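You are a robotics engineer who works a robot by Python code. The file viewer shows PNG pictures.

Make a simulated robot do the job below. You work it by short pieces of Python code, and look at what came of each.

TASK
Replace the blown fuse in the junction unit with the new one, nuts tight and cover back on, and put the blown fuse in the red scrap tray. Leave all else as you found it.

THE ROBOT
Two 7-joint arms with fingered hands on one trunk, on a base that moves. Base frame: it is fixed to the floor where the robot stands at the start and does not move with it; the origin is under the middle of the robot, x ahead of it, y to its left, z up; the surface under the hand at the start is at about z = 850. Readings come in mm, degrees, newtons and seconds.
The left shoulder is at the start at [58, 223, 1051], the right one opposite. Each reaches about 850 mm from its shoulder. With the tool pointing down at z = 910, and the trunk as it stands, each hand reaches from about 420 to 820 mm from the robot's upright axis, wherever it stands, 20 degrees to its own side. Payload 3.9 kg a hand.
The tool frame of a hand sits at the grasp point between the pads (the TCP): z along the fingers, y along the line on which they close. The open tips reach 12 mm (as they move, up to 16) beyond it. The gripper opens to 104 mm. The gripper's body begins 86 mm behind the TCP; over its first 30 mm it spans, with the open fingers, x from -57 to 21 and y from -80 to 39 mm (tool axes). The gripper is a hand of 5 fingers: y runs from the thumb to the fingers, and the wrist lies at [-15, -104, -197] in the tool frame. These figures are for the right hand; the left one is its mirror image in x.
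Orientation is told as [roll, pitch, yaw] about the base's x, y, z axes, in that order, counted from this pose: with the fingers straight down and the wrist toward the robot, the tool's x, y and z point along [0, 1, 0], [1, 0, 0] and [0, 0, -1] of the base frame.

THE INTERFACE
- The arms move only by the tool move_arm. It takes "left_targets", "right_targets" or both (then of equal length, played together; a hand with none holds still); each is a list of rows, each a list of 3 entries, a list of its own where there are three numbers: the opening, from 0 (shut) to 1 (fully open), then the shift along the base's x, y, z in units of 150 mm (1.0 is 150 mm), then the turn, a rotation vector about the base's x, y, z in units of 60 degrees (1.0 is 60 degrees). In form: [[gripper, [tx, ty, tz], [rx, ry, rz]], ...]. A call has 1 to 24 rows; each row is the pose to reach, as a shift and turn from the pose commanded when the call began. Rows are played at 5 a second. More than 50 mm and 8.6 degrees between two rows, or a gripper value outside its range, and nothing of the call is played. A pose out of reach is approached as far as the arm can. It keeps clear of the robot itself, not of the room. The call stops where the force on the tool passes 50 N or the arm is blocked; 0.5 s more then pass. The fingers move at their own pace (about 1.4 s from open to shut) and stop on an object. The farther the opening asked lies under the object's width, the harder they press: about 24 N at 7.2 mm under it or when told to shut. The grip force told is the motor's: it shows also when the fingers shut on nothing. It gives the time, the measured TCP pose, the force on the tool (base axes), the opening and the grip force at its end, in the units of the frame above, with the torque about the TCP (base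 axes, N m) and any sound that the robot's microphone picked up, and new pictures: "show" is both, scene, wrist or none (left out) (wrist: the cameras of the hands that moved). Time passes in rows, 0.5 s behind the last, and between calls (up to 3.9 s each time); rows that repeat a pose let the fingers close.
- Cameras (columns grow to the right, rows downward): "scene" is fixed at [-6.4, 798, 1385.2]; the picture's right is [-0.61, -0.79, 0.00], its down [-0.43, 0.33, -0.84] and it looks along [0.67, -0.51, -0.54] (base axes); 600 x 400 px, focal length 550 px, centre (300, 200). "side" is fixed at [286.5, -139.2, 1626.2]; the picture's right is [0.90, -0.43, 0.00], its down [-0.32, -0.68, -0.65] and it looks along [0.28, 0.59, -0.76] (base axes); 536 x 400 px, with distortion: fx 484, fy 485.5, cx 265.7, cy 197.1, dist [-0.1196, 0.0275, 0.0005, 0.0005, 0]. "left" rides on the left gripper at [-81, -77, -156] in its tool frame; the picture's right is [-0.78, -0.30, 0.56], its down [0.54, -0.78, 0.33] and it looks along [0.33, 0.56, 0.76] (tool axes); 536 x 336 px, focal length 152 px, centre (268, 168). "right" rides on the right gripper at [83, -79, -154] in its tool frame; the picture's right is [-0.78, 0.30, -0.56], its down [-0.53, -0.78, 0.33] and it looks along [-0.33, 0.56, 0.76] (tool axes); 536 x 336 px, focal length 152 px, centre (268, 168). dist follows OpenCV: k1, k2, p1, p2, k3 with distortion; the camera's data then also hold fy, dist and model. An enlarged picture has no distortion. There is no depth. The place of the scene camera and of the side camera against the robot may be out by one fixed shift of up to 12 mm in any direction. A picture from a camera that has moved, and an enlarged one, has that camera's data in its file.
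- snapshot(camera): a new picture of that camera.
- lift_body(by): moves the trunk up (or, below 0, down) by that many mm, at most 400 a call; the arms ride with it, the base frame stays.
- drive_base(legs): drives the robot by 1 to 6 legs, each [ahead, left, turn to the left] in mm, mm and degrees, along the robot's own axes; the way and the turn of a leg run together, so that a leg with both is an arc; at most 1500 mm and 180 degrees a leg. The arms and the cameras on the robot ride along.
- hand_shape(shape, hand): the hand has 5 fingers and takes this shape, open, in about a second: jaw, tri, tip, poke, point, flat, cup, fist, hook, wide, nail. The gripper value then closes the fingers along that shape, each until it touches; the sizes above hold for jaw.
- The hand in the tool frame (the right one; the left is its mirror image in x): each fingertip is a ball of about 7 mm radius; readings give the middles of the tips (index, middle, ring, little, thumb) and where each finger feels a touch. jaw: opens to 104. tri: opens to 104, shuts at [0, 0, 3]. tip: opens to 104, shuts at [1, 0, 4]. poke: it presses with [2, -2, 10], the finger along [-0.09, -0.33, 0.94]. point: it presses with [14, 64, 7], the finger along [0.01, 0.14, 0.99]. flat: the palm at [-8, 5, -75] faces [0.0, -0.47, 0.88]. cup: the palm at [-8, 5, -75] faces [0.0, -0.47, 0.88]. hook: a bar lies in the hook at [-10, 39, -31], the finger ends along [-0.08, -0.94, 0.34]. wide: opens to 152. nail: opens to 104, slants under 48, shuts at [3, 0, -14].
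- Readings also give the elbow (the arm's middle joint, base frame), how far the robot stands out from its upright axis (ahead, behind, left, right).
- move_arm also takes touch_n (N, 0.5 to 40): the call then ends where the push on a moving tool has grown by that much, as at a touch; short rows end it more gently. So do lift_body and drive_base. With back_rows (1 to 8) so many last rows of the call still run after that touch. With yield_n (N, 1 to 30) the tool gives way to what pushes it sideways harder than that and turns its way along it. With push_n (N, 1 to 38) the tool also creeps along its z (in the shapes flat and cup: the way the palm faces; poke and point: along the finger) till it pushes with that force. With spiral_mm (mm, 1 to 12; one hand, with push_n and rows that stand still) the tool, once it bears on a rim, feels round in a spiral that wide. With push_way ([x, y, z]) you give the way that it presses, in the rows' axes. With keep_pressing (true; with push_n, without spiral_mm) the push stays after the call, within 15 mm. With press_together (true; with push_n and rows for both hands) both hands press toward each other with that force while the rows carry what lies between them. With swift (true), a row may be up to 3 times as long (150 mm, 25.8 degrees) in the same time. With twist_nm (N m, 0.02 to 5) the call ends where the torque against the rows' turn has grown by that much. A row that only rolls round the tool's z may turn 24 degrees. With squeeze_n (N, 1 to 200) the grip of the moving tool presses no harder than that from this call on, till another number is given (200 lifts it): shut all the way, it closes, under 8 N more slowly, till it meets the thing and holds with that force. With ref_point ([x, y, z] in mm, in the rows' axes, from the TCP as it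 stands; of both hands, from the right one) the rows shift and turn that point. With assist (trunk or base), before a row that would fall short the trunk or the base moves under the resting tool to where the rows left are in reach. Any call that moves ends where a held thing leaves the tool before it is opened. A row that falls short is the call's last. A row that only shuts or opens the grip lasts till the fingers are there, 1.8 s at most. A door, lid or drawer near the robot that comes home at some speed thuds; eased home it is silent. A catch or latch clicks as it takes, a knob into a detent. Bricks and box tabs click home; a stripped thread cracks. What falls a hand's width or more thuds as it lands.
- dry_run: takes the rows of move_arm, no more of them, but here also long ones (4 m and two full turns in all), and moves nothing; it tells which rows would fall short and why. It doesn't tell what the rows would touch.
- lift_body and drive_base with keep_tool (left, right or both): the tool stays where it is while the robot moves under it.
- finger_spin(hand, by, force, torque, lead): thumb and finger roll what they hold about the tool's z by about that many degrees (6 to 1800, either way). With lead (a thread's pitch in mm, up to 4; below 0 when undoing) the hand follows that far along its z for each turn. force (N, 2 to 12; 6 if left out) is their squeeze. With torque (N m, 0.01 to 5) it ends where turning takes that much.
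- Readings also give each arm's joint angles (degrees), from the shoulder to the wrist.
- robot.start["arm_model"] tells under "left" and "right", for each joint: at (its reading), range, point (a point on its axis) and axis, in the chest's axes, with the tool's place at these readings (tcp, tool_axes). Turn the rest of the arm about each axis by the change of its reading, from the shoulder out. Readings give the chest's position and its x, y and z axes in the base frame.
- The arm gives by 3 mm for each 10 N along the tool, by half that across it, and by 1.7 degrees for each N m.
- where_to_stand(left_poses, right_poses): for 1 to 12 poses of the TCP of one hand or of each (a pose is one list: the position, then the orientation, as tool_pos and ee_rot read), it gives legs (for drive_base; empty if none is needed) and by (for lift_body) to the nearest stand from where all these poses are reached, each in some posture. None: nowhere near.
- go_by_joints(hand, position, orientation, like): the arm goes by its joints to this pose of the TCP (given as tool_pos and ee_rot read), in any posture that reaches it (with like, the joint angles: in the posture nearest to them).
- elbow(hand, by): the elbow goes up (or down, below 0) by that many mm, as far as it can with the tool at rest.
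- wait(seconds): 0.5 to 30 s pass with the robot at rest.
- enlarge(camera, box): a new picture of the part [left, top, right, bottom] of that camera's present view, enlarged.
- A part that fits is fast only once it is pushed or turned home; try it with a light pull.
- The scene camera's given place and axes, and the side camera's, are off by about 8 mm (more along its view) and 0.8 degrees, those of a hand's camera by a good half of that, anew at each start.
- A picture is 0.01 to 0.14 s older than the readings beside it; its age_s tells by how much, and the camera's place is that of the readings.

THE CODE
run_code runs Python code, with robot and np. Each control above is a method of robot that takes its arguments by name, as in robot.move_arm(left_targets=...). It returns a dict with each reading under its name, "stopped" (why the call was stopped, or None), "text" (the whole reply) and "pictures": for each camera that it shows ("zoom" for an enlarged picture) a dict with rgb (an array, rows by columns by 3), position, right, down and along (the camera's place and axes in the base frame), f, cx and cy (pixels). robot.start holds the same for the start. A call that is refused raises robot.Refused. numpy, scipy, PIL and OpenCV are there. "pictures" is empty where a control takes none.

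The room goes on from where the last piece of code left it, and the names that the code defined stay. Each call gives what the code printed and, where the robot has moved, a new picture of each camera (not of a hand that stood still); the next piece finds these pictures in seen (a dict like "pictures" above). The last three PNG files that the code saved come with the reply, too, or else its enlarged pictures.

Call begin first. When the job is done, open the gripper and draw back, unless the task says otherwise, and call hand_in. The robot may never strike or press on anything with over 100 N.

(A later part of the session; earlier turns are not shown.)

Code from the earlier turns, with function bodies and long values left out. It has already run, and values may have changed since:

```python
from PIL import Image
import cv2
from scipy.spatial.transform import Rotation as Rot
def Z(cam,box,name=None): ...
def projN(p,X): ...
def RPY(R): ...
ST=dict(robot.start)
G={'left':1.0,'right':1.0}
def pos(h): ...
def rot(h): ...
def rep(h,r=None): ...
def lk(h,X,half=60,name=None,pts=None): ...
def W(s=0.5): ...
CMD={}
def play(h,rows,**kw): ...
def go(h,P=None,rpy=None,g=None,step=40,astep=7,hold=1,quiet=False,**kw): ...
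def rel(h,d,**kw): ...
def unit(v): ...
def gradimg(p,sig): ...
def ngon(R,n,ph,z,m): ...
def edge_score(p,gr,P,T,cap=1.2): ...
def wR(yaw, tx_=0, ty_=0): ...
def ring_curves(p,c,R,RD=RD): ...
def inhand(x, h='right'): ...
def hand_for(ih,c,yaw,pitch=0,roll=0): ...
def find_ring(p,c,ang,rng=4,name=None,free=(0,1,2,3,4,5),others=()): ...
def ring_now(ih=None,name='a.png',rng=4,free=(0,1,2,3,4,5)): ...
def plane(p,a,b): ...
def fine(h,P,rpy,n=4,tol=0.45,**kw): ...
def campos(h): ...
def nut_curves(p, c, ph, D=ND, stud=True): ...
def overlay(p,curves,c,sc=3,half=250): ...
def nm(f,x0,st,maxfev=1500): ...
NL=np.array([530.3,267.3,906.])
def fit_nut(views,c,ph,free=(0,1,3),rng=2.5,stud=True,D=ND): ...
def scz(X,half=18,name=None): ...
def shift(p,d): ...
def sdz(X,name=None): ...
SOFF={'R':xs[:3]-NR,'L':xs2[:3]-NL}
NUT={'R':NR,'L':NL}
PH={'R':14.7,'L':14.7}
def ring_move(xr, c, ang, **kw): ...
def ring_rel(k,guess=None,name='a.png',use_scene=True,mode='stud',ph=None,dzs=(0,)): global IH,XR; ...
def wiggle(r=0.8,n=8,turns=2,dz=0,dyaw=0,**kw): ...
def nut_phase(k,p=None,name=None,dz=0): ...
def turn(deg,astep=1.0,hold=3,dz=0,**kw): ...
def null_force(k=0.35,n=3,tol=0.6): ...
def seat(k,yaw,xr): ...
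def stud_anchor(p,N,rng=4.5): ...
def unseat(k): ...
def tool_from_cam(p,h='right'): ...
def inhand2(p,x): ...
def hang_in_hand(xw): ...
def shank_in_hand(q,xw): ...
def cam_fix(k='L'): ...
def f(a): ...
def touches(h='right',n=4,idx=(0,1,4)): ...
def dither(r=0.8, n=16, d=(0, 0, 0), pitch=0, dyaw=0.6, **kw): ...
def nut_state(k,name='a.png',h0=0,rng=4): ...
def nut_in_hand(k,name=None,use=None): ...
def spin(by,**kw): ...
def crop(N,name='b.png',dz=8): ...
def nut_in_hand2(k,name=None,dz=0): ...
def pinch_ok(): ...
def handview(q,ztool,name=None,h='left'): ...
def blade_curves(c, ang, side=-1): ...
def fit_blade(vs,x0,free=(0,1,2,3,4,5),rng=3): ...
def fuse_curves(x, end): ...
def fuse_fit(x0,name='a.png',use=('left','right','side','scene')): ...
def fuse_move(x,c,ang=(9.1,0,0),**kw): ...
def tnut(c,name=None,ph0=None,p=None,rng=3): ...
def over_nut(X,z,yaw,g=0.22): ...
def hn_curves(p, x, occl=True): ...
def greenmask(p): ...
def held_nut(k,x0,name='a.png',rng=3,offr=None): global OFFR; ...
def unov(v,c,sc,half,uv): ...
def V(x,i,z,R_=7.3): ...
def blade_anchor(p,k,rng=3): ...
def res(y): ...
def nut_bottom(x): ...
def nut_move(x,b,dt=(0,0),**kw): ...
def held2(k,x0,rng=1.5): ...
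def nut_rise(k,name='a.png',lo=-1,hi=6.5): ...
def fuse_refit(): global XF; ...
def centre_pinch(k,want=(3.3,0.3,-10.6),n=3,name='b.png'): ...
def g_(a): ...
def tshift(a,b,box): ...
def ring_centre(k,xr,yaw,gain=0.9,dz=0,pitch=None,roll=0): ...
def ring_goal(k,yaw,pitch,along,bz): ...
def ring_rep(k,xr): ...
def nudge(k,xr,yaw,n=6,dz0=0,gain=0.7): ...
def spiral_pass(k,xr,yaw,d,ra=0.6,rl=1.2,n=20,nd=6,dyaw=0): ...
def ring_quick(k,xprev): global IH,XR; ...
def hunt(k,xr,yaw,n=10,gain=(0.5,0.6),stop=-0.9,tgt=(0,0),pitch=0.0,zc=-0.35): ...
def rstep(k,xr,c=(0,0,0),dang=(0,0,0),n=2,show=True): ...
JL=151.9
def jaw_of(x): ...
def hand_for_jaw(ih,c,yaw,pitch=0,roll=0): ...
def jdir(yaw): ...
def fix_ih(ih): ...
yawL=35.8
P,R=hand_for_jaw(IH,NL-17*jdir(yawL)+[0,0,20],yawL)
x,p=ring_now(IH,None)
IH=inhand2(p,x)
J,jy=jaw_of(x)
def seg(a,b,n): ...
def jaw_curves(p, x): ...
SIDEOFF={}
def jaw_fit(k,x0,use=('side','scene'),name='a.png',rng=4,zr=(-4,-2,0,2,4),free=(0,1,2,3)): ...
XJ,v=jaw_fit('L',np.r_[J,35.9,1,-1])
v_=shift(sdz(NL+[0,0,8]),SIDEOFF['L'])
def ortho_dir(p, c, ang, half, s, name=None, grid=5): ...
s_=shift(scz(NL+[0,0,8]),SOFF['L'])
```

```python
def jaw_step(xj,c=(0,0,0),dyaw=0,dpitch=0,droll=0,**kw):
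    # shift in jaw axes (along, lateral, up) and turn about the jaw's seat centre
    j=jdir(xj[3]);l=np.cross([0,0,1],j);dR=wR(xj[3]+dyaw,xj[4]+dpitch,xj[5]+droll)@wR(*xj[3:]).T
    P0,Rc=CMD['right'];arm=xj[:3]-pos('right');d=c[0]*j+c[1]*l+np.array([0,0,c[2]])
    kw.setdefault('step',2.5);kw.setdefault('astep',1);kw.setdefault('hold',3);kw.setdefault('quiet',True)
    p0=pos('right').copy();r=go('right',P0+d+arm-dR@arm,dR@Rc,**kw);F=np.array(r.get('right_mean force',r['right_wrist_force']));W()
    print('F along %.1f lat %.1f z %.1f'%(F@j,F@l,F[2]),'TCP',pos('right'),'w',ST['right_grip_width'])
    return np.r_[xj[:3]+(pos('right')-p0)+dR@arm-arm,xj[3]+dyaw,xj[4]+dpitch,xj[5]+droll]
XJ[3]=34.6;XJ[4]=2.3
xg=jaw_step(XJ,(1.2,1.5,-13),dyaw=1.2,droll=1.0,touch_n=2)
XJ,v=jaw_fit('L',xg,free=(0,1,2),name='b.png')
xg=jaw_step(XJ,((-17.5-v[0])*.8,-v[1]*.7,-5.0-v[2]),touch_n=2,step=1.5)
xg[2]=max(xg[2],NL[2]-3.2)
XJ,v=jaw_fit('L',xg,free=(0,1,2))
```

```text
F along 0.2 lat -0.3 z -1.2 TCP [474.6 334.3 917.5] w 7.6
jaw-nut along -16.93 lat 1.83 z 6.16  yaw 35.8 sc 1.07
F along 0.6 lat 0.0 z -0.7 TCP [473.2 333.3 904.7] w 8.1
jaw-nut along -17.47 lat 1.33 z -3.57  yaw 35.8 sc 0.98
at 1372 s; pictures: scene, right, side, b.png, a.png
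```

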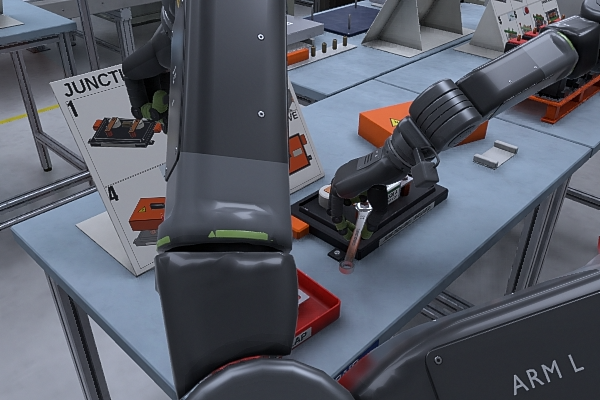

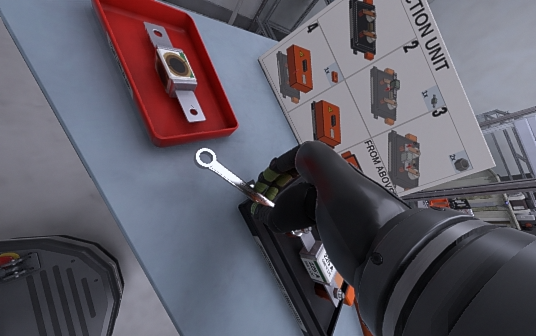

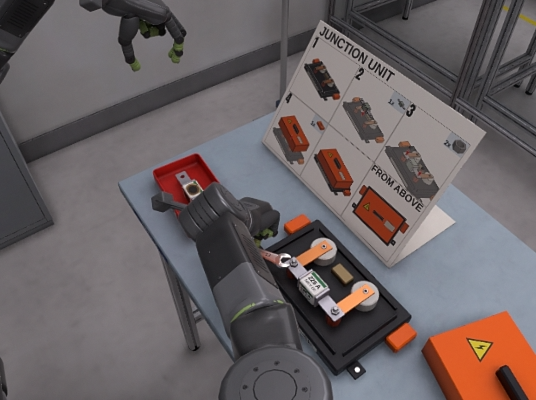

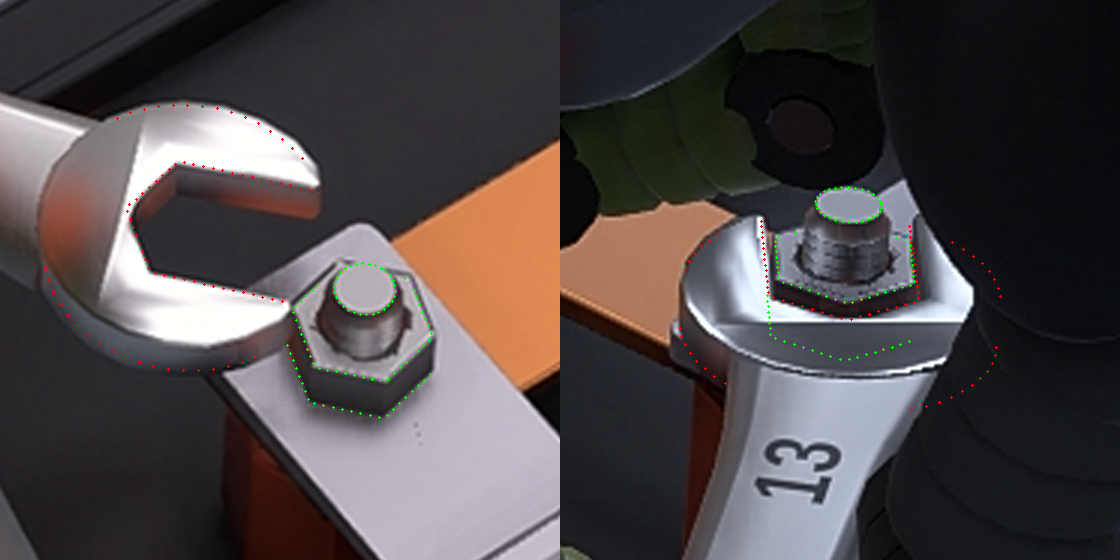

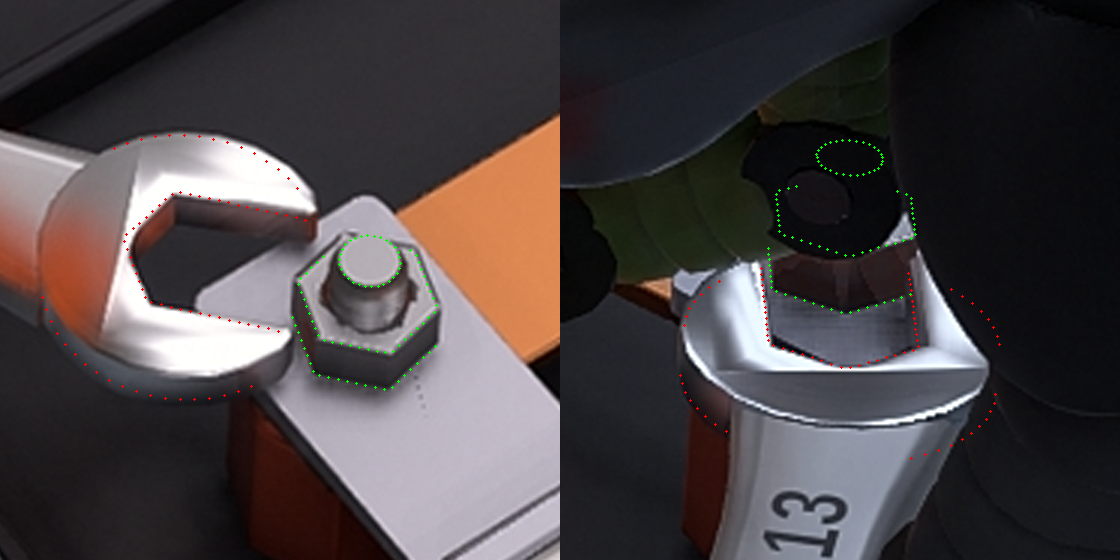

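```python
XJ[4]=-1.5
xg=jaw_step(XJ,(6,-0.8,0),dpitch=1.5,touch_n=2.5,step=1.0)
XJ,v=jaw_fit('L',xg,free=(0,1,2),name='b.png',zr=(-1,0,1))
xg=jaw_step(XJ,(-v[0]-0.5,0,0),touch_n=2.5,step=0.8)
XJ,v=jaw_fit('L',xg,free=(0,1,2),zr=(-1,0,1));touches(n=1)
```

```text
F along -0.2 lat 0.2 z -0.5 TCP [477.3 328.5 907.8] w 8.2
jaw-nut along -11.11 lat -0.14 z -3.19  yaw 35.8 sc 0.99
F along -0.6 lat 0.2 z -0.2 TCP [485.4 322.3 907.8] w 8.2
jaw-nut along -1.76 lat 0.46 z -3.01  yaw 35.8 sc 1.07
touch [[8.8, 6.1, 4.1], [-9.0, 5.3, 3.5], [-0.2, -8.4, 3.0]] F [-0.5  0.8 -0.5] w 8.2 gf 11.0
at 1380 s; pictures: scene, right, side, b.png, a.png
```

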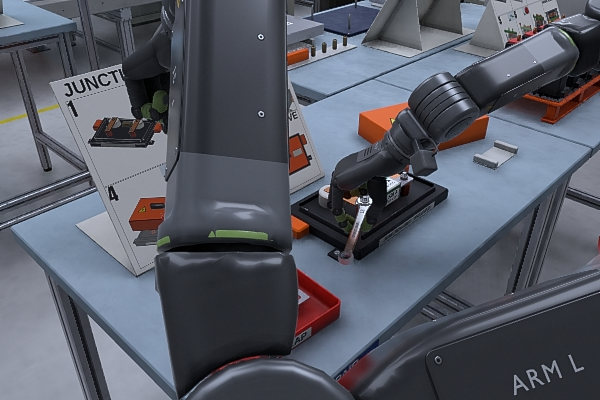

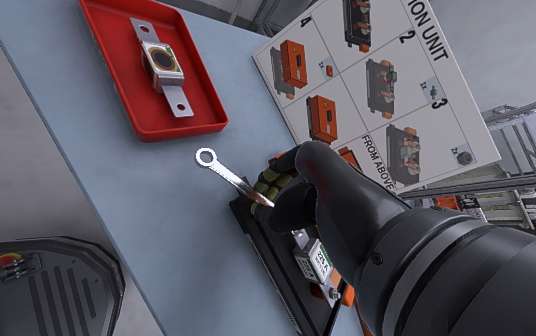

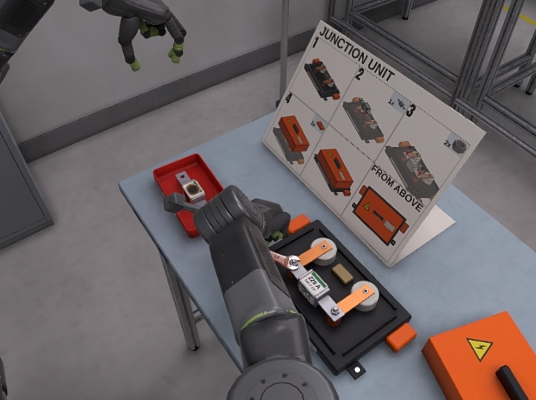

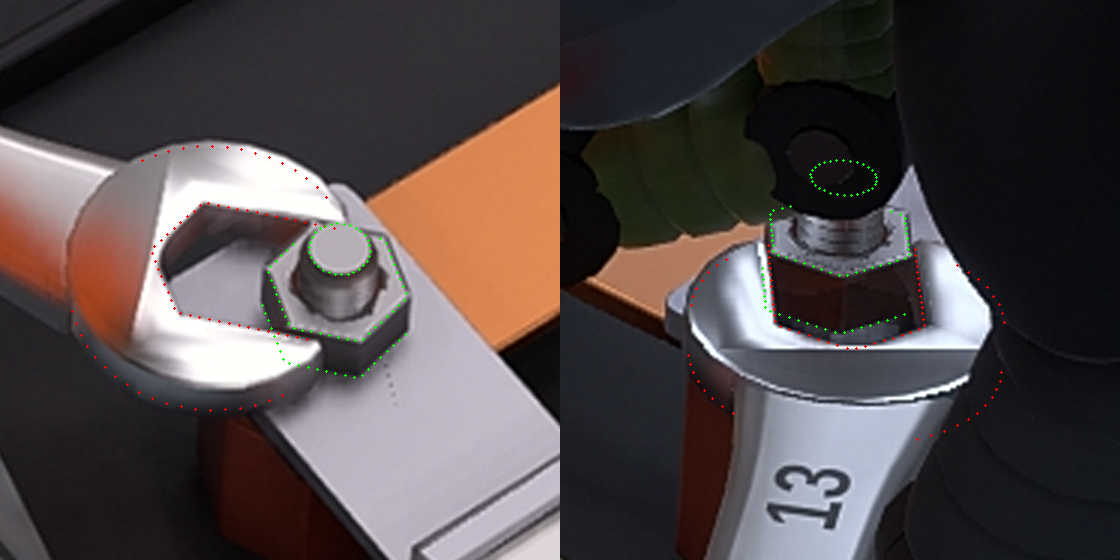

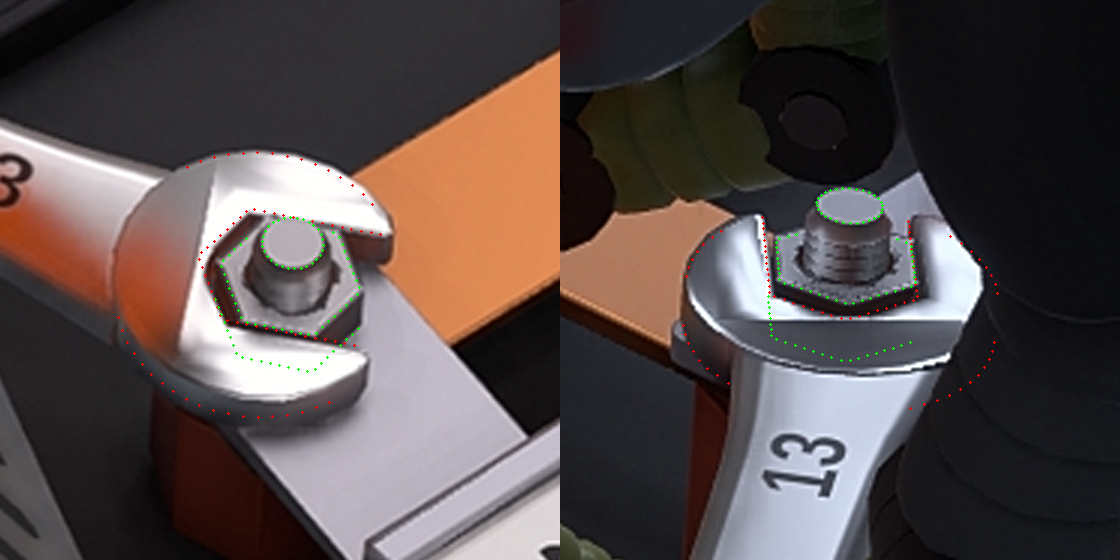

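```python
xg=jaw_step(XJ,(0.8,0,0),step=0.5)
ARM=rot('right').T@(np.r_[NL[:2],903]-pos('right'));print(ARM)
LOG={'L':[],'R':[]}
def tstep(k,deg,hold=6):
    r=turn(deg,astep=1.0,hold=hold)
    F=np.array(r.get('right_mean force',r['right_wrist_force']));tq=np.cross(-(rot('right')@ARM)/1000,F)[2]
    LOG[k].append((ST['right_ee_rot'][2],round(tq,2),r['right_moment'][2]))
    snd=[l for l in r['text'].split('\n') if 'sound' in l or 'hear' in l or 'crack' in l or 'click' in l]
    if snd: print(snd)
    return r,tq,snd
for i in range(4):
    r,tq,snd=tstep('L',-6)
    if tq>0.45 or r['stopped'] or snd: break
print(LOG['L'])
xg=np.r_[NL+[0,0,-3],XJ[3]-6*(i+1),0,0]
XJ,v=jaw_fit('L',xg,use=('side',),free=(0,1,3),zr=(0,),rng=2)
```

```text
F along -2.2 lat 0.7 z -0.8 TCP [485.6 323.4 907.3] w 8.0
[-71.2  -3.2   8.8]
yaw 35.0 F tool [ 2.6 -0.6  0.4] Mz 0.0 torque 0.05 w 8.0 gf 11.0 tipsy [[9.6, 3.9], [8.8, 4.0], [-13.4, 2.8]]  
yaw 29.3 F tool [ 2.8 -0.7  0.5] Mz -0.03 torque 0.03 w 8.2 gf 11.1 tipsy [[10.8, 4.3], [9.0, 3.9], [-13.4, 2.8]]  
yaw 23.2 F tool [ 1.8 -1.1  0.6] Mz 0.05 torque 0.14 w 8.1 gf 10.9 tipsy [[10.8, 4.3], [9.0, 3.9], [-13.4, 2.8]]  
yaw 17.1 F tool [ 2.6 -1.5  0.2] Mz -0.05 torque 0.07 w 8.2 gf 10.9 tipsy [[10.8, 4.3], [9.0, 3.9], [-13.4, 2.8]]  
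[(35.0, np.float64(0.05), 0.0), (29.3, np.float64(0.06), -0.03), (23.2, np.float64(0.09), 0.05), (17.1, np.float64(0.12), -0.05)]
jaw-nut along -1.45 lat 0.59 z -3.00  yaw 13.4 sc 1.12
at 1391 s; pictures: scene, right, side, a.png
```

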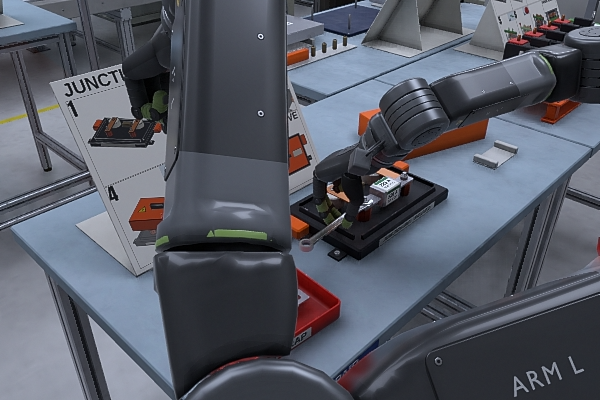

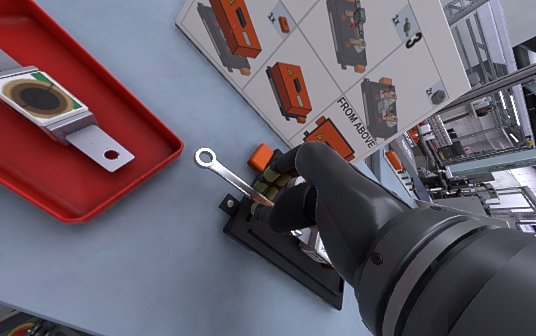

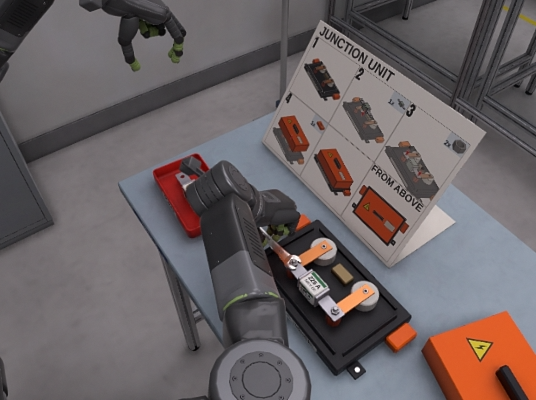

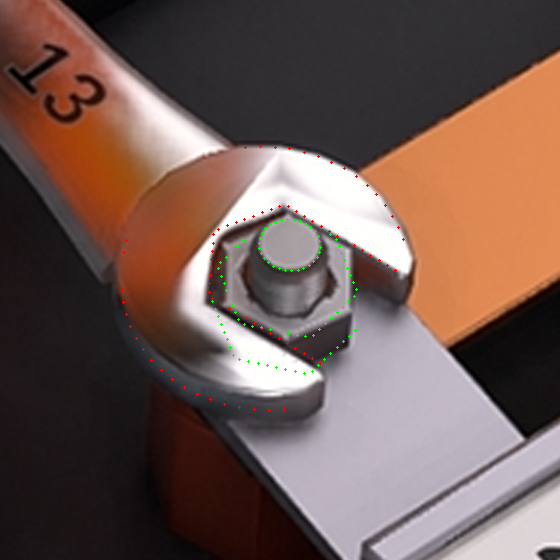

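```python
for i in range(6):
    r,tq,snd=tstep('L',-6)
    if tq>0.5 or r['stopped'] or r['short'] or snd: break
print(LOG['L'],ST['right_joint angles'])
xg=np.r_[XJ[:2],903,XJ[3]-6*(i+1),0,0]
XJ,v=jaw_fit('L',xg,use=('side',),free=(0,1,3),zr=(0,),rng=2);touches(n=1)
```

```text
yaw 11.1 F tool [ 0.9 -1.8  0.6] Mz 0.01 torque 0.14 w 8.3 gf 11.0 tipsy [[10.8, 4.3], [9.0, 3.9], [-13.4, 2.8]]  
yaw 5.0 F tool [-0.2 -2.   0.6] Mz -0.02 torque 0.12 w 8.4 gf 10.7 tipsy [[10.8, 4.3], [9.0, 3.9], [-13.4, 2.8]]  
yaw -1.0 F tool [-0.3 -2.8  0.6] Mz 0.0 torque 0.20 w 8.7 gf 11.3 tipsy [[10.8, 4.3], [9.0, 3.9], [-13.4, 2.8]]  
yaw -6.6 F tool [-0.7 -2.5  0.5] Mz -0.01 torque 0.17 w 8.7 gf 10.7 tipsy [[10.8, 3.9], [9.0, 3.9], [-13.4, 2.8]]  
yaw -12.6 F tool [-2.  -3.   0.8] Mz 0.0 torque 0.21 w 8.6 gf 10.9 tipsy [[10.8, 3.9], [9.0, 3.9], [-13.4, 2.8]]  
yaw -18.9 F tool [-2.8 -3.8  0. ] Mz 0.03 torque 0.29 w 8.6 gf 10.7 tipsy [[10.8, 3.9], [9.0, 3.9], [-13.4, 2.8]]  
[(35.0, np.float64(0.05), 0.0), (29.3, np.float64(0.06), -0.03), (23.2, np.float64(0.09), 0.05), (17.1, np.float64(0.12), -0.05), (11.1, np.float64(0.13), 0.01), (5.0, np.float64(0.14), -0.02), (-1.0, np.float64(0.2), 0.0), (-6.6, np.float64(0.18), -0.01), (-12.6, np.float64(0.21), 0.0), (-18.9, np.float64(0.26), 0.03)] [81.5, -18.9, -90.9, 46.0, -134.4, 85.5, -93.9]
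jaw-nut along -1.31 lat -0.23 z -3.00  yaw -23.2 sc 0.87
touch [[9.0, 6.3, 3.9], [-7.9, 3.9, 3.9], [0.2, -9.5, 2.6]] F [-4.4 -1.7  0. ] w 8.6 gf 10.7
at 1407 s; pictures: scene, right, side, a.png
```

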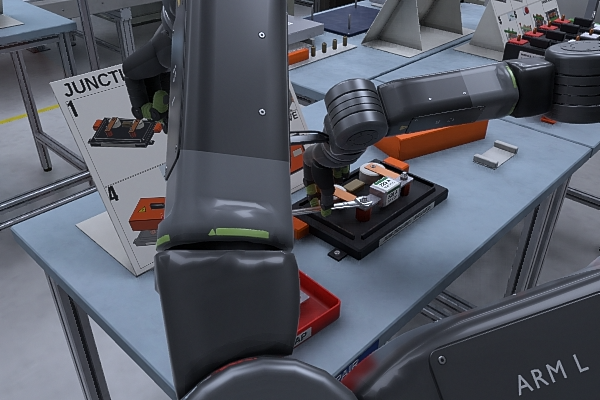

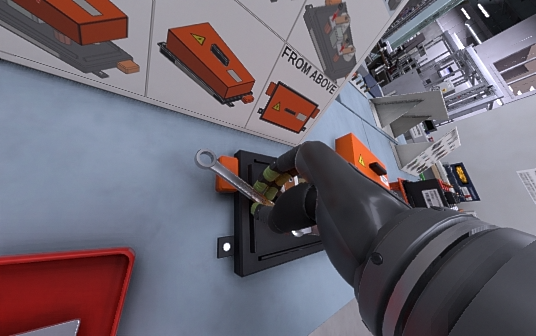

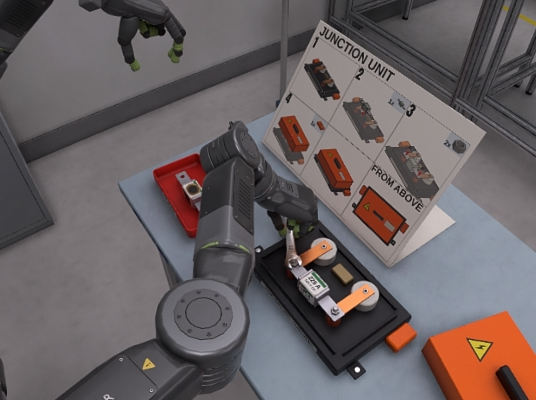

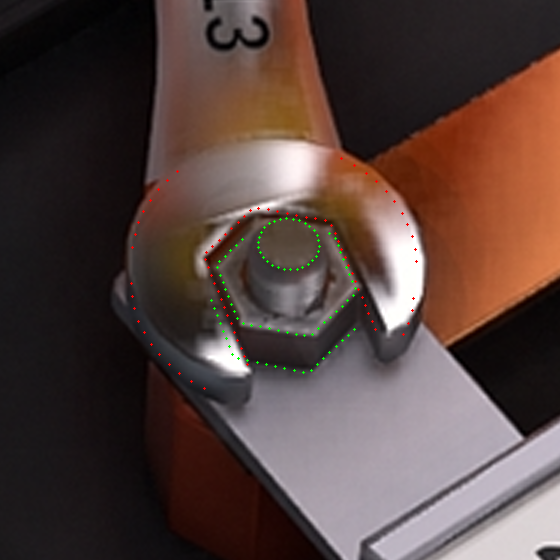

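```python
r=turn(4,astep=1.0,hold=4)
null_force(k=0.3,n=2,tol=0.8)
XJ,v=jaw_fit('L',np.r_[XJ[:3],XJ[3]+4,0,0],use=('side',),free=(0,1,3),zr=(0,),rng=2,name=None)
XJ[3]=ST['right_ee_rot'][2]-4.5
xg=jaw_step(XJ,(-8,0,0.3),step=1.0,touch_n=4)
XJ,v=jaw_fit('L',xg,use=('side',),free=(0,1),zr=(0,),rng=4,name='b.png')
if v[0]<-6:
    xg=jaw_step(XJ,(-19-v[0],0,0.5),step=1.5,touch_n=4)
    XJ,v=jaw_fit('L',xg,use=('side',),free=(0,1),zr=(0,),rng=4)
    v_=shift(sdz(NL+[0,0,8]),SIDEOFF['L']);xx,s=fit_nut([v_],NL,PH['L'],rng=1);print(xx,s)
    s_=shift(scz(NL+[0,0,8]),SOFF['L']);xx2,s=fit_nut([s_],NL,PH['L'],rng=1);print(xx2,s)
    Image.fromarray(np.hstack([overlay(v_,[nut_curves(v_,xx[:3],xx[3])],NL,4,200),overlay(s_,[nut_curves(s_,xx2[:3],xx2[3])],NL,4,200)])).save('c.png')
```

```text
yaw -15.1 F tool [-2.9 -1.2  0.3] Mz -0.01 torque 0.07 w 8.2 gf 10.9 tipsy [[12.2, 3.7], [9.0, 3.9], [-12.8, 3.3]]  
F [-0.8 -1.1  0. ]
jaw-nut along -1.73 lat 0.62 z -3.00  yaw -18.9 sc 0.90
F along 1.1 lat -0.9 z -0.3 TCP [553.1 340.7 908.5] w 8.2
jaw-nut along -6.34 lat -1.03 z -0.50  yaw -19.5 sc 0.90
F along -0.0 lat -0.0 z -1.0 TCP [554.  353.  909.6] w 8.6
jaw-nut along -19.82 lat -0.28 z 0.60  yaw -19.5 sc 1.11
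[530.3 267.3 906.   26.3] 0.9703734653740806
[530.4 267.3 906.   25.7] 0.9846001633202126
at 1418 s; pictures: scene, right, side, b.png, a.png, c.png
```

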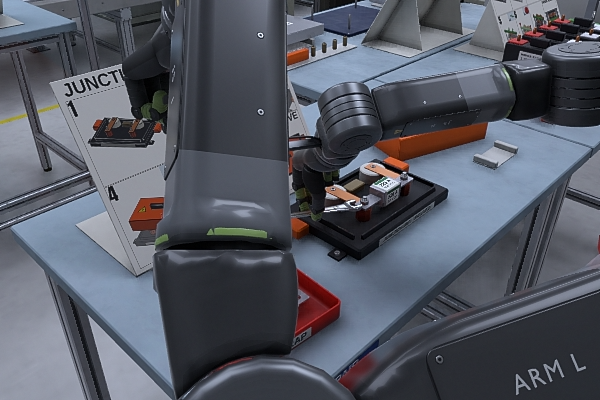

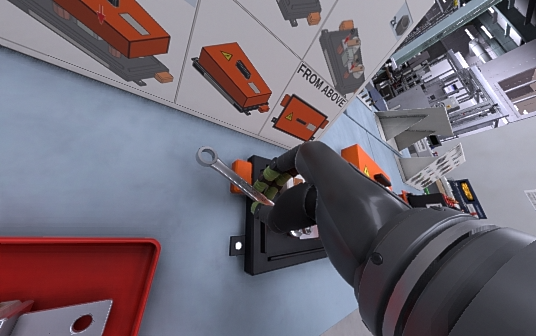

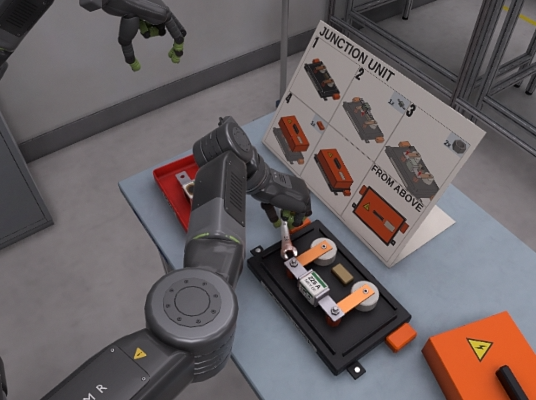

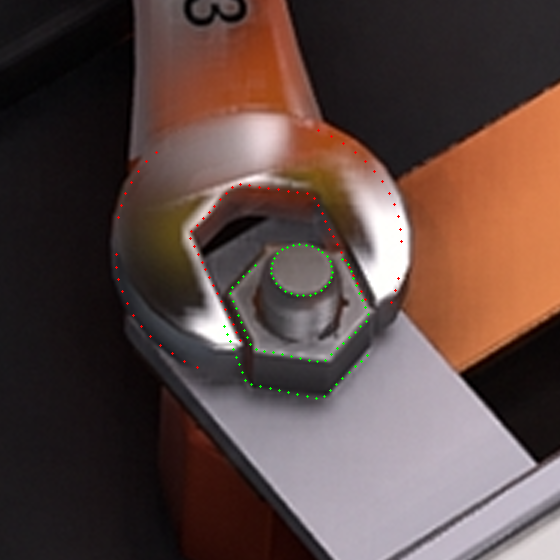

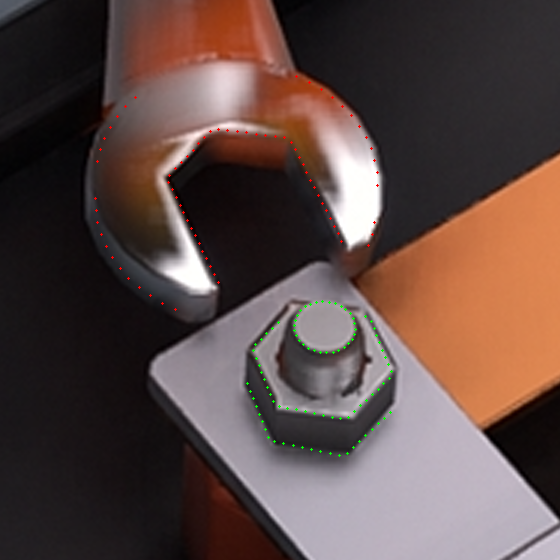

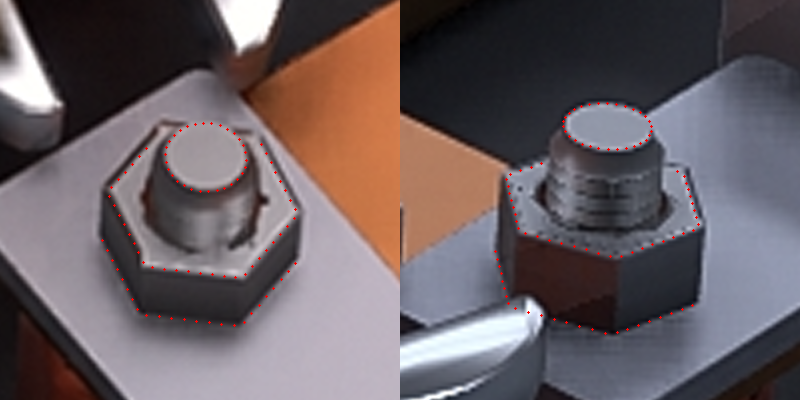

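```python
PH['L']=26.0;TURNED={'L':55,'R':0}
def swing(k,deg,dz=0):
    P0,Rc=CMD['right'];arm=np.r_[(NUT[k]-pos('right'))[:2],0];n=int(np.ceil(abs(deg)/3.5));rows=[]
    for i in range(1,n+1):
        yw=deg*i/n;dR=Rot.from_euler('z',yw,degrees=True).as_matrix();d=arm-dR@arm+[0,0,dz*min(1,i/2)]
        rows.append([G['right'],(d/150).tolist(),[0,0,yw/60]])
    r=play('right',rows+[rows[-1]]*2,touch_n=3);W();rep('right');return r
def jaw_on(k,XJ,v,yaw,use=('side','scene')):
    XJ=XJ.copy()
    xg=jaw_step(XJ,((-17.5-v[0])*.8,-v[1]*.7,-4.2-v[2]),touch_n=2,step=1.5);xg[2]=NUT[k][2]-3.0
    XJ,v=jaw_fit(k,xg,use=use,free=(0,1,2) if len(use)>1 else (0,1),name=None,zr=(-1,0,1,2) if len(use)>1 else (0,))
    if v[2]>-1.2:
        xg=jaw_step(XJ,(0,0,-3.8-v[2]),touch_n=2,step=1.5);xg[2]=NUT[k][2]-3.0
        XJ,v=jaw_fit(k,xg,use=use,free=(0,1,2),name=None,zr=(-1,0,1,2))
    if abs(v[1])>3.5 or v[2]>-1.2: print('unexpected');return XJ,v
    xg=jaw_step(XJ,(-11-v[0],-v[1]*.6,0),touch_n=2.5,step=1.0);xg[2]=NUT[k][2]-3.0
    XJ,v=jaw_fit(k,xg,use=use,free=(0,1,2) if len(use)>1 else (0,1),name='b.png',zr=(-1,0,1) if len(use)>1 else (0,))
    xg=jaw_step(XJ,(-v[0]-1.0,0,0),touch_n=2.5,step=0.8);xg[2]=NUT[k][2]-3.0
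    XJ,v=jaw_fit(k,xg,use=use,free=(0,1,2) if len(use)>1 else (0,1),zr=(-1,0,1) if len(use)>1 else (0,))
    return XJ,v
yawL=41
rel('right',[0,0,5],step=2,quiet=True)
swing('L',yawL+4.3-ST['right_ee_rot'][2])
x,p=ring_now(IH,None);IH=inhand2(p,x)
XJ,v=jaw_fit('L',np.r_[NL-20*jdir(yawL)+[0,0,4],yawL,0,0],free=(0,1,2),rng=5)
print('yaw from ring and jaw',np.degrees(np.arctan2(*(x[:2]-XJ[:2])[::-1]))-90)
```

```text
right t 1423.5 pos [466.8 329.2 913.4] rot [-3.3, 1.3, 45.3] F [0.0, 0.4, -0.3] M [-0.03, 0.01, -0.01] w 8.8 gf 11.3 stop: None
ring [415.8 390.9 911.5  40.3  -1.6   1.6] score 1.12 in hand [79.7  8.  -2.9]
jaw-nut along -18.70 lat -0.07 z 3.70  yaw 41.0 sc 1.02
yaw from ring and jaw 41.166923643346564
at 1423 s; pictures: scene, right, side, a.png
```

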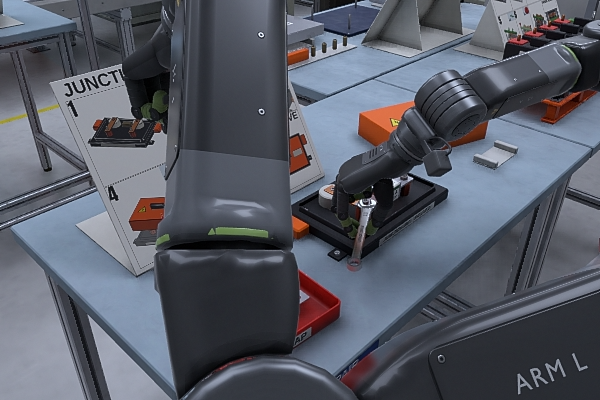

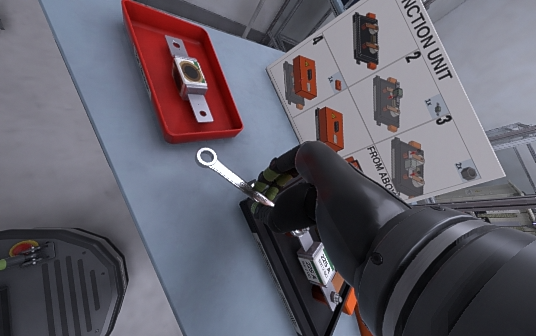

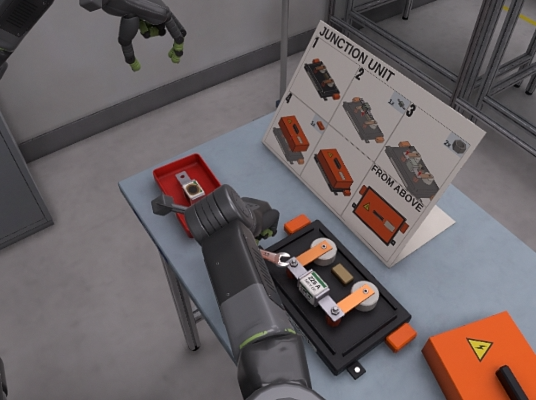

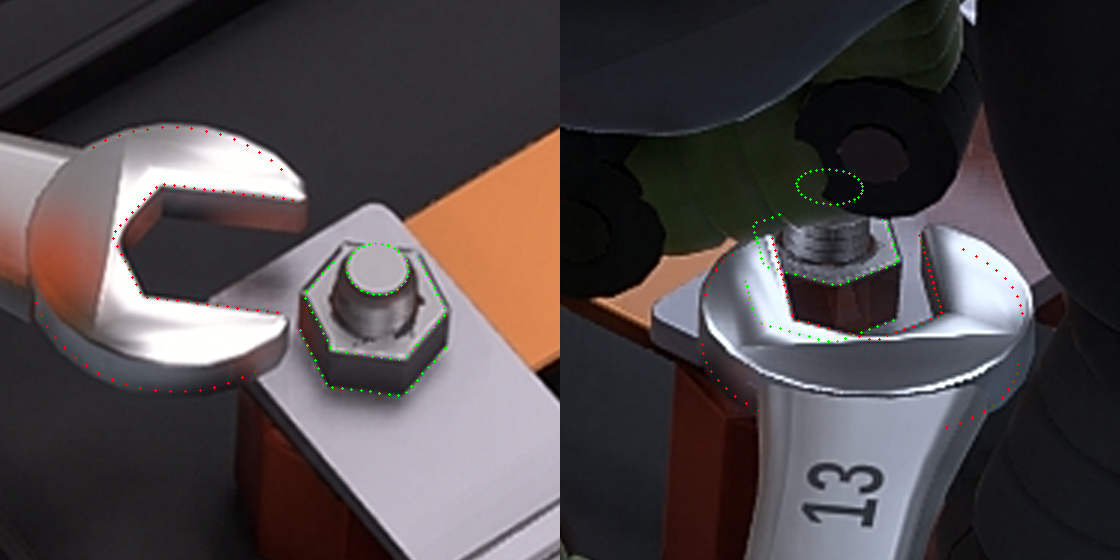

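```python
XJ[4]=-1.1
xg=jaw_step(XJ,(0,0,-2),dpitch=1.3);v=v+[0,0,-2]
XJ,v=jaw_on('L',xg,v,yawL);touches(n=1)
```

```text
F along -0.3 lat -0.2 z -0.7 TCP [467.7 330.3 912.9] w 8.9
F along -0.2 lat -0.0 z -0.8 TCP [469.3 328.9 907.3] w 9.0
jaw-nut along -17.52 lat 1.64 z -3.29  yaw 41.0 sc 0.99
F along -0.5 lat 0.2 z -0.5 TCP [472.8 324.3 907.7] w 8.6
jaw-nut along -11.40 lat 0.14 z -3.05  yaw 41.0 sc 1.03
F along -0.4 lat 0.1 z -0.6 TCP [481.  318.9 907.7] w 8.6
jaw-nut along -1.23 lat 0.32 z -3.05  yaw 41.0 sc 1.07
touch [[9.0, 6.0, 4.4], [-8.6, 5.2, 2.1], [0.3, -7.4, 3.2]] F [-0.2 -0.1 -0.8] w 8.6 gf 11.6
at 1434 s; pictures: scene, right, side, b.png, a.png
```

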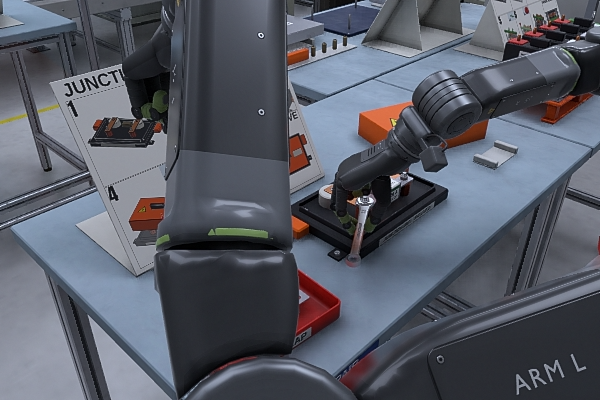

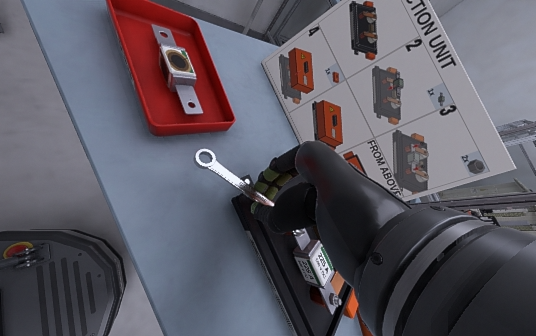

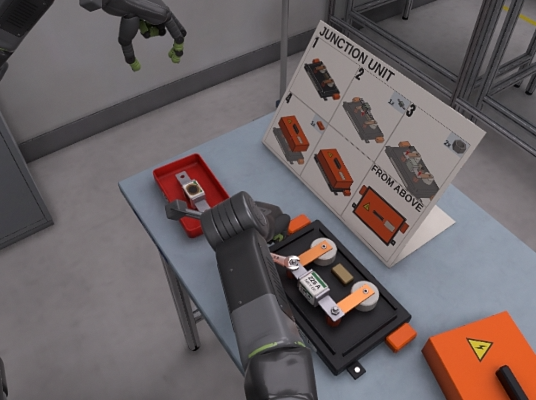

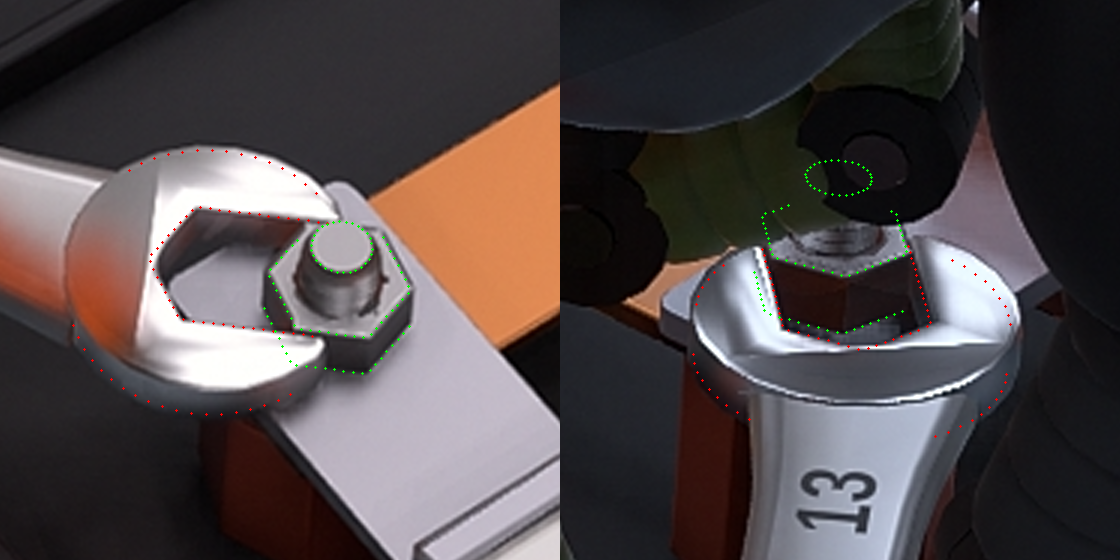

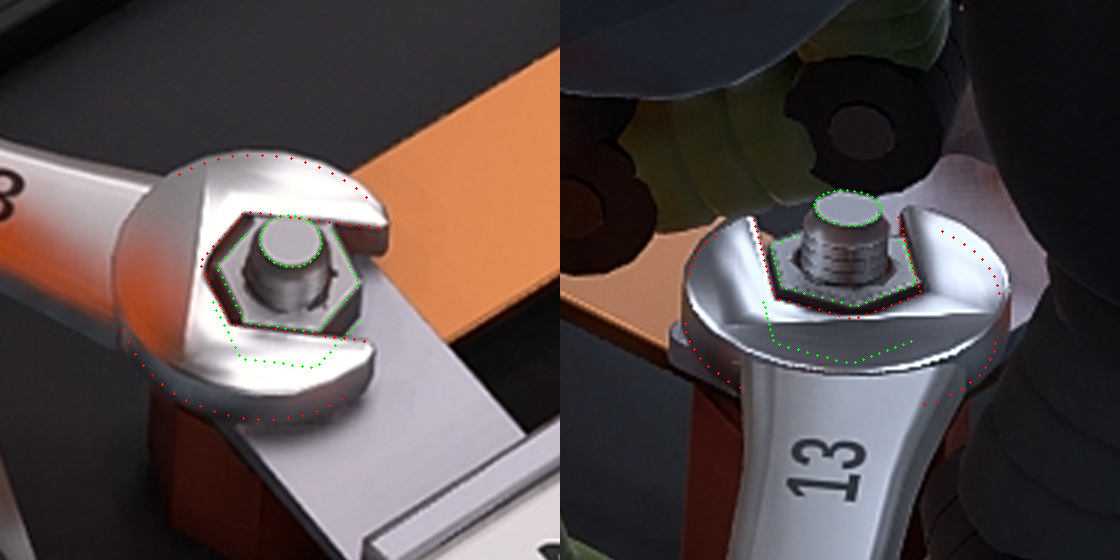

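```python
ARM=rot('right').T@(np.r_[NL[:2],903]-pos('right'));print(ARM);ARM[1]=-5.3
LOG['L'].append('stroke 2')
for i in range(8):
    r,tq,snd=tstep('L',-5)
    if tq>0.5 or r['stopped'] or r['short'] or snd: break
print(LOG['L'][10:])
xg=np.r_[XJ[:2],903,XJ[3]-5*(i+1),0,0]
XJ,v=jaw_fit('L',xg,use=('side',),free=(0,1,3),zr=(0,),rng=2);touches(n=1)
```

```text
[-70.9  -2.    7.6]
yaw 40.5 F tool [-0.4 -2.2  0.3] Mz 0.03 torque 0.18 w 9.1 gf 10.6 tipsy [[10.5, 3.6], [9.4, 2.6], [-13.9, 3.4]]  
yaw 35.6 F tool [ 0.1 -3.5  0.3] Mz 0.0 torque 0.25 w 9.1 gf 11.3 tipsy [[9.7, 3.5], [9.3, 3.3], [-13.9, 3.4]]  
yaw 30.7 F tool [-0.  -3.9  0. ] Mz 0.01 torque 0.29 w 9.3 gf 11.1 tipsy [[9.7, 3.5], [9.3, 3.3], [-13.9, 3.4]]  
yaw 25.6 F tool [ 0.4 -4.   0.6] Mz 0.03 torque 0.32 w 9.5 gf 10.6 tipsy [[9.7, 3.5], [9.3, 3.3], [-13.9, 3.4]]  
yaw 20.4 F tool [ 0.5 -4.6  0.3] Mz 0.01 torque 0.34 w 9.5 gf 11.1 tipsy [[9.7, 3.5], [9.3, 3.3], [-14.6, 2.7]]  
yaw 15.6 F tool [ 0.4 -4.9  0.6] Mz 0.01 torque 0.36 w 9.6 gf 10.5 tipsy [[9.7, 3.5], [9.3, 3.3], [-14.6, 2.7]]  
yaw 10.5 F tool [ 0.9 -5.1  0.7] Mz -0.02 torque 0.35 w 9.6 gf 11.2 tipsy [[8.4, 2.7], [9.3, 3.3], [-14.6, 2.7]]  
yaw 5.6 F tool [ 0.  -5.8  0.3] Mz 0.0 torque 0.41 w 9.6 gf 11.2 tipsy [[8.4, 2.7], [9.3, 3.3], [-14.6, 2.7]]  
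['stroke 2', (40.5, np.float64(0.15), 0.03), (35.6, np.float64(0.25), 0.0), (30.7, np.float64(0.28), 0.01), (25.6, np.float64(0.29), 0.03), (20.4, np.float64(0.33), 0.01), (15.6, np.float64(0.35), 0.01), (10.5, np.float64(0.37), -0.02), (5.6, np.float64(0.41), 0.0)]
jaw-nut along -1.55 lat 0.71 z -3.00  yaw 3.6 sc 1.08
touch [[8.6, 4.2, 2.5], [-8.5, 4.2, 3.4], [-0.7, -9.5, 3.3]] F [-6.2 -0.6  0.1] w 9.6 gf 11.2
at 1453 s; pictures: scene, right, side, a.png
```

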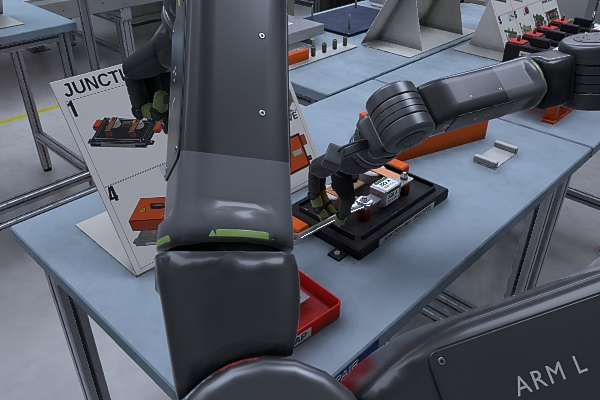

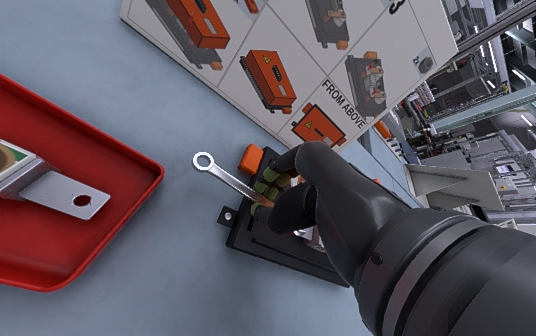

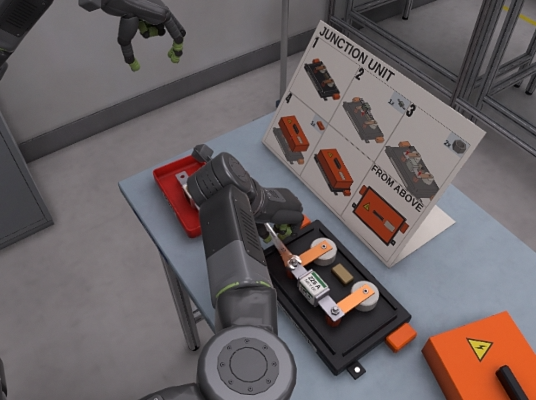

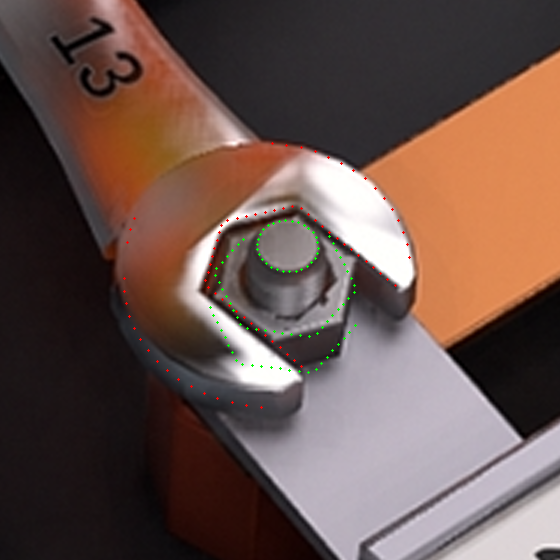

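```python
for i in range(5):
    r,tq,snd=tstep('L',-5)
    if tq>0.62 or r['stopped'] or r['short'] or snd: break
print(LOG['L'][19:])
xg=np.r_[XJ[:2],903,XJ[3]-5*(i+1),0,0]
XJ,v=jaw_fit('L',xg,use=('side',),free=(0,1,3),zr=(0,),rng=2);touches(n=1)
Z('scene',[420,90,480,130],'b.png');Z('scene',[370,205,440,252],'c.png');
```

```text
yaw 0.8 F tool [ 0.1 -6.1  0.9] Mz 0.03 torque 0.46 w 8.7 gf 10.7 tipsy [[10.1, 3.2], [9.3, 3.3], [-14.6, 2.7]]  
yaw -4.1 F tool [ 1.1 -6.4  1.1] Mz -0.02 torque 0.44 w 8.9 gf 10.9 tipsy [[9.7, 4.3], [9.5, 3.8], [-14.3, 2.5]]  
yaw -9.2 F tool [ 0.2 -6.4  0.4] Mz -0.04 torque 0.41 w 9.0 gf 10.9 tipsy [[10.4, 3.8], [9.5, 3.8], [-15.2, 3.0]]  
yaw -14.1 F tool [ 0.  -7.1  0.1] Mz 0.01 torque 0.51 w 9.6 gf 11.0 tipsy [[10.4, 3.8], [9.0, 3.3], [-15.4, 3.3]]  
yaw -19.2 F tool [-0.3 -6.6  0.5] Mz 0.01 torque 0.48 w 9.7 gf 11.1 tipsy [[10.4, 3.8], [9.0, 3.3], [-15.4, 3.3]]  
[(0.8, np.float64(0.43), 0.03), (-4.1, np.float64(0.46), -0.02), (-9.2, np.float64(0.45), -0.04), (-14.1, np.float64(0.5), 0.01), (-19.2, np.float64(0.47), 0.01)]
jaw-nut along -1.62 lat 0.63 z -3.00  yaw -18.6 sc 0.92
touch [[8.6, 4.2, 2.8], [-9.3, 4.1, 3.2], [-0.2, -8.6, 3.0]] F [-6.3  1.6 -0.4] w 9.7 gf 10.6
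at 1465 s; pictures: scene, right, side, a.png, b.png, c.png
```

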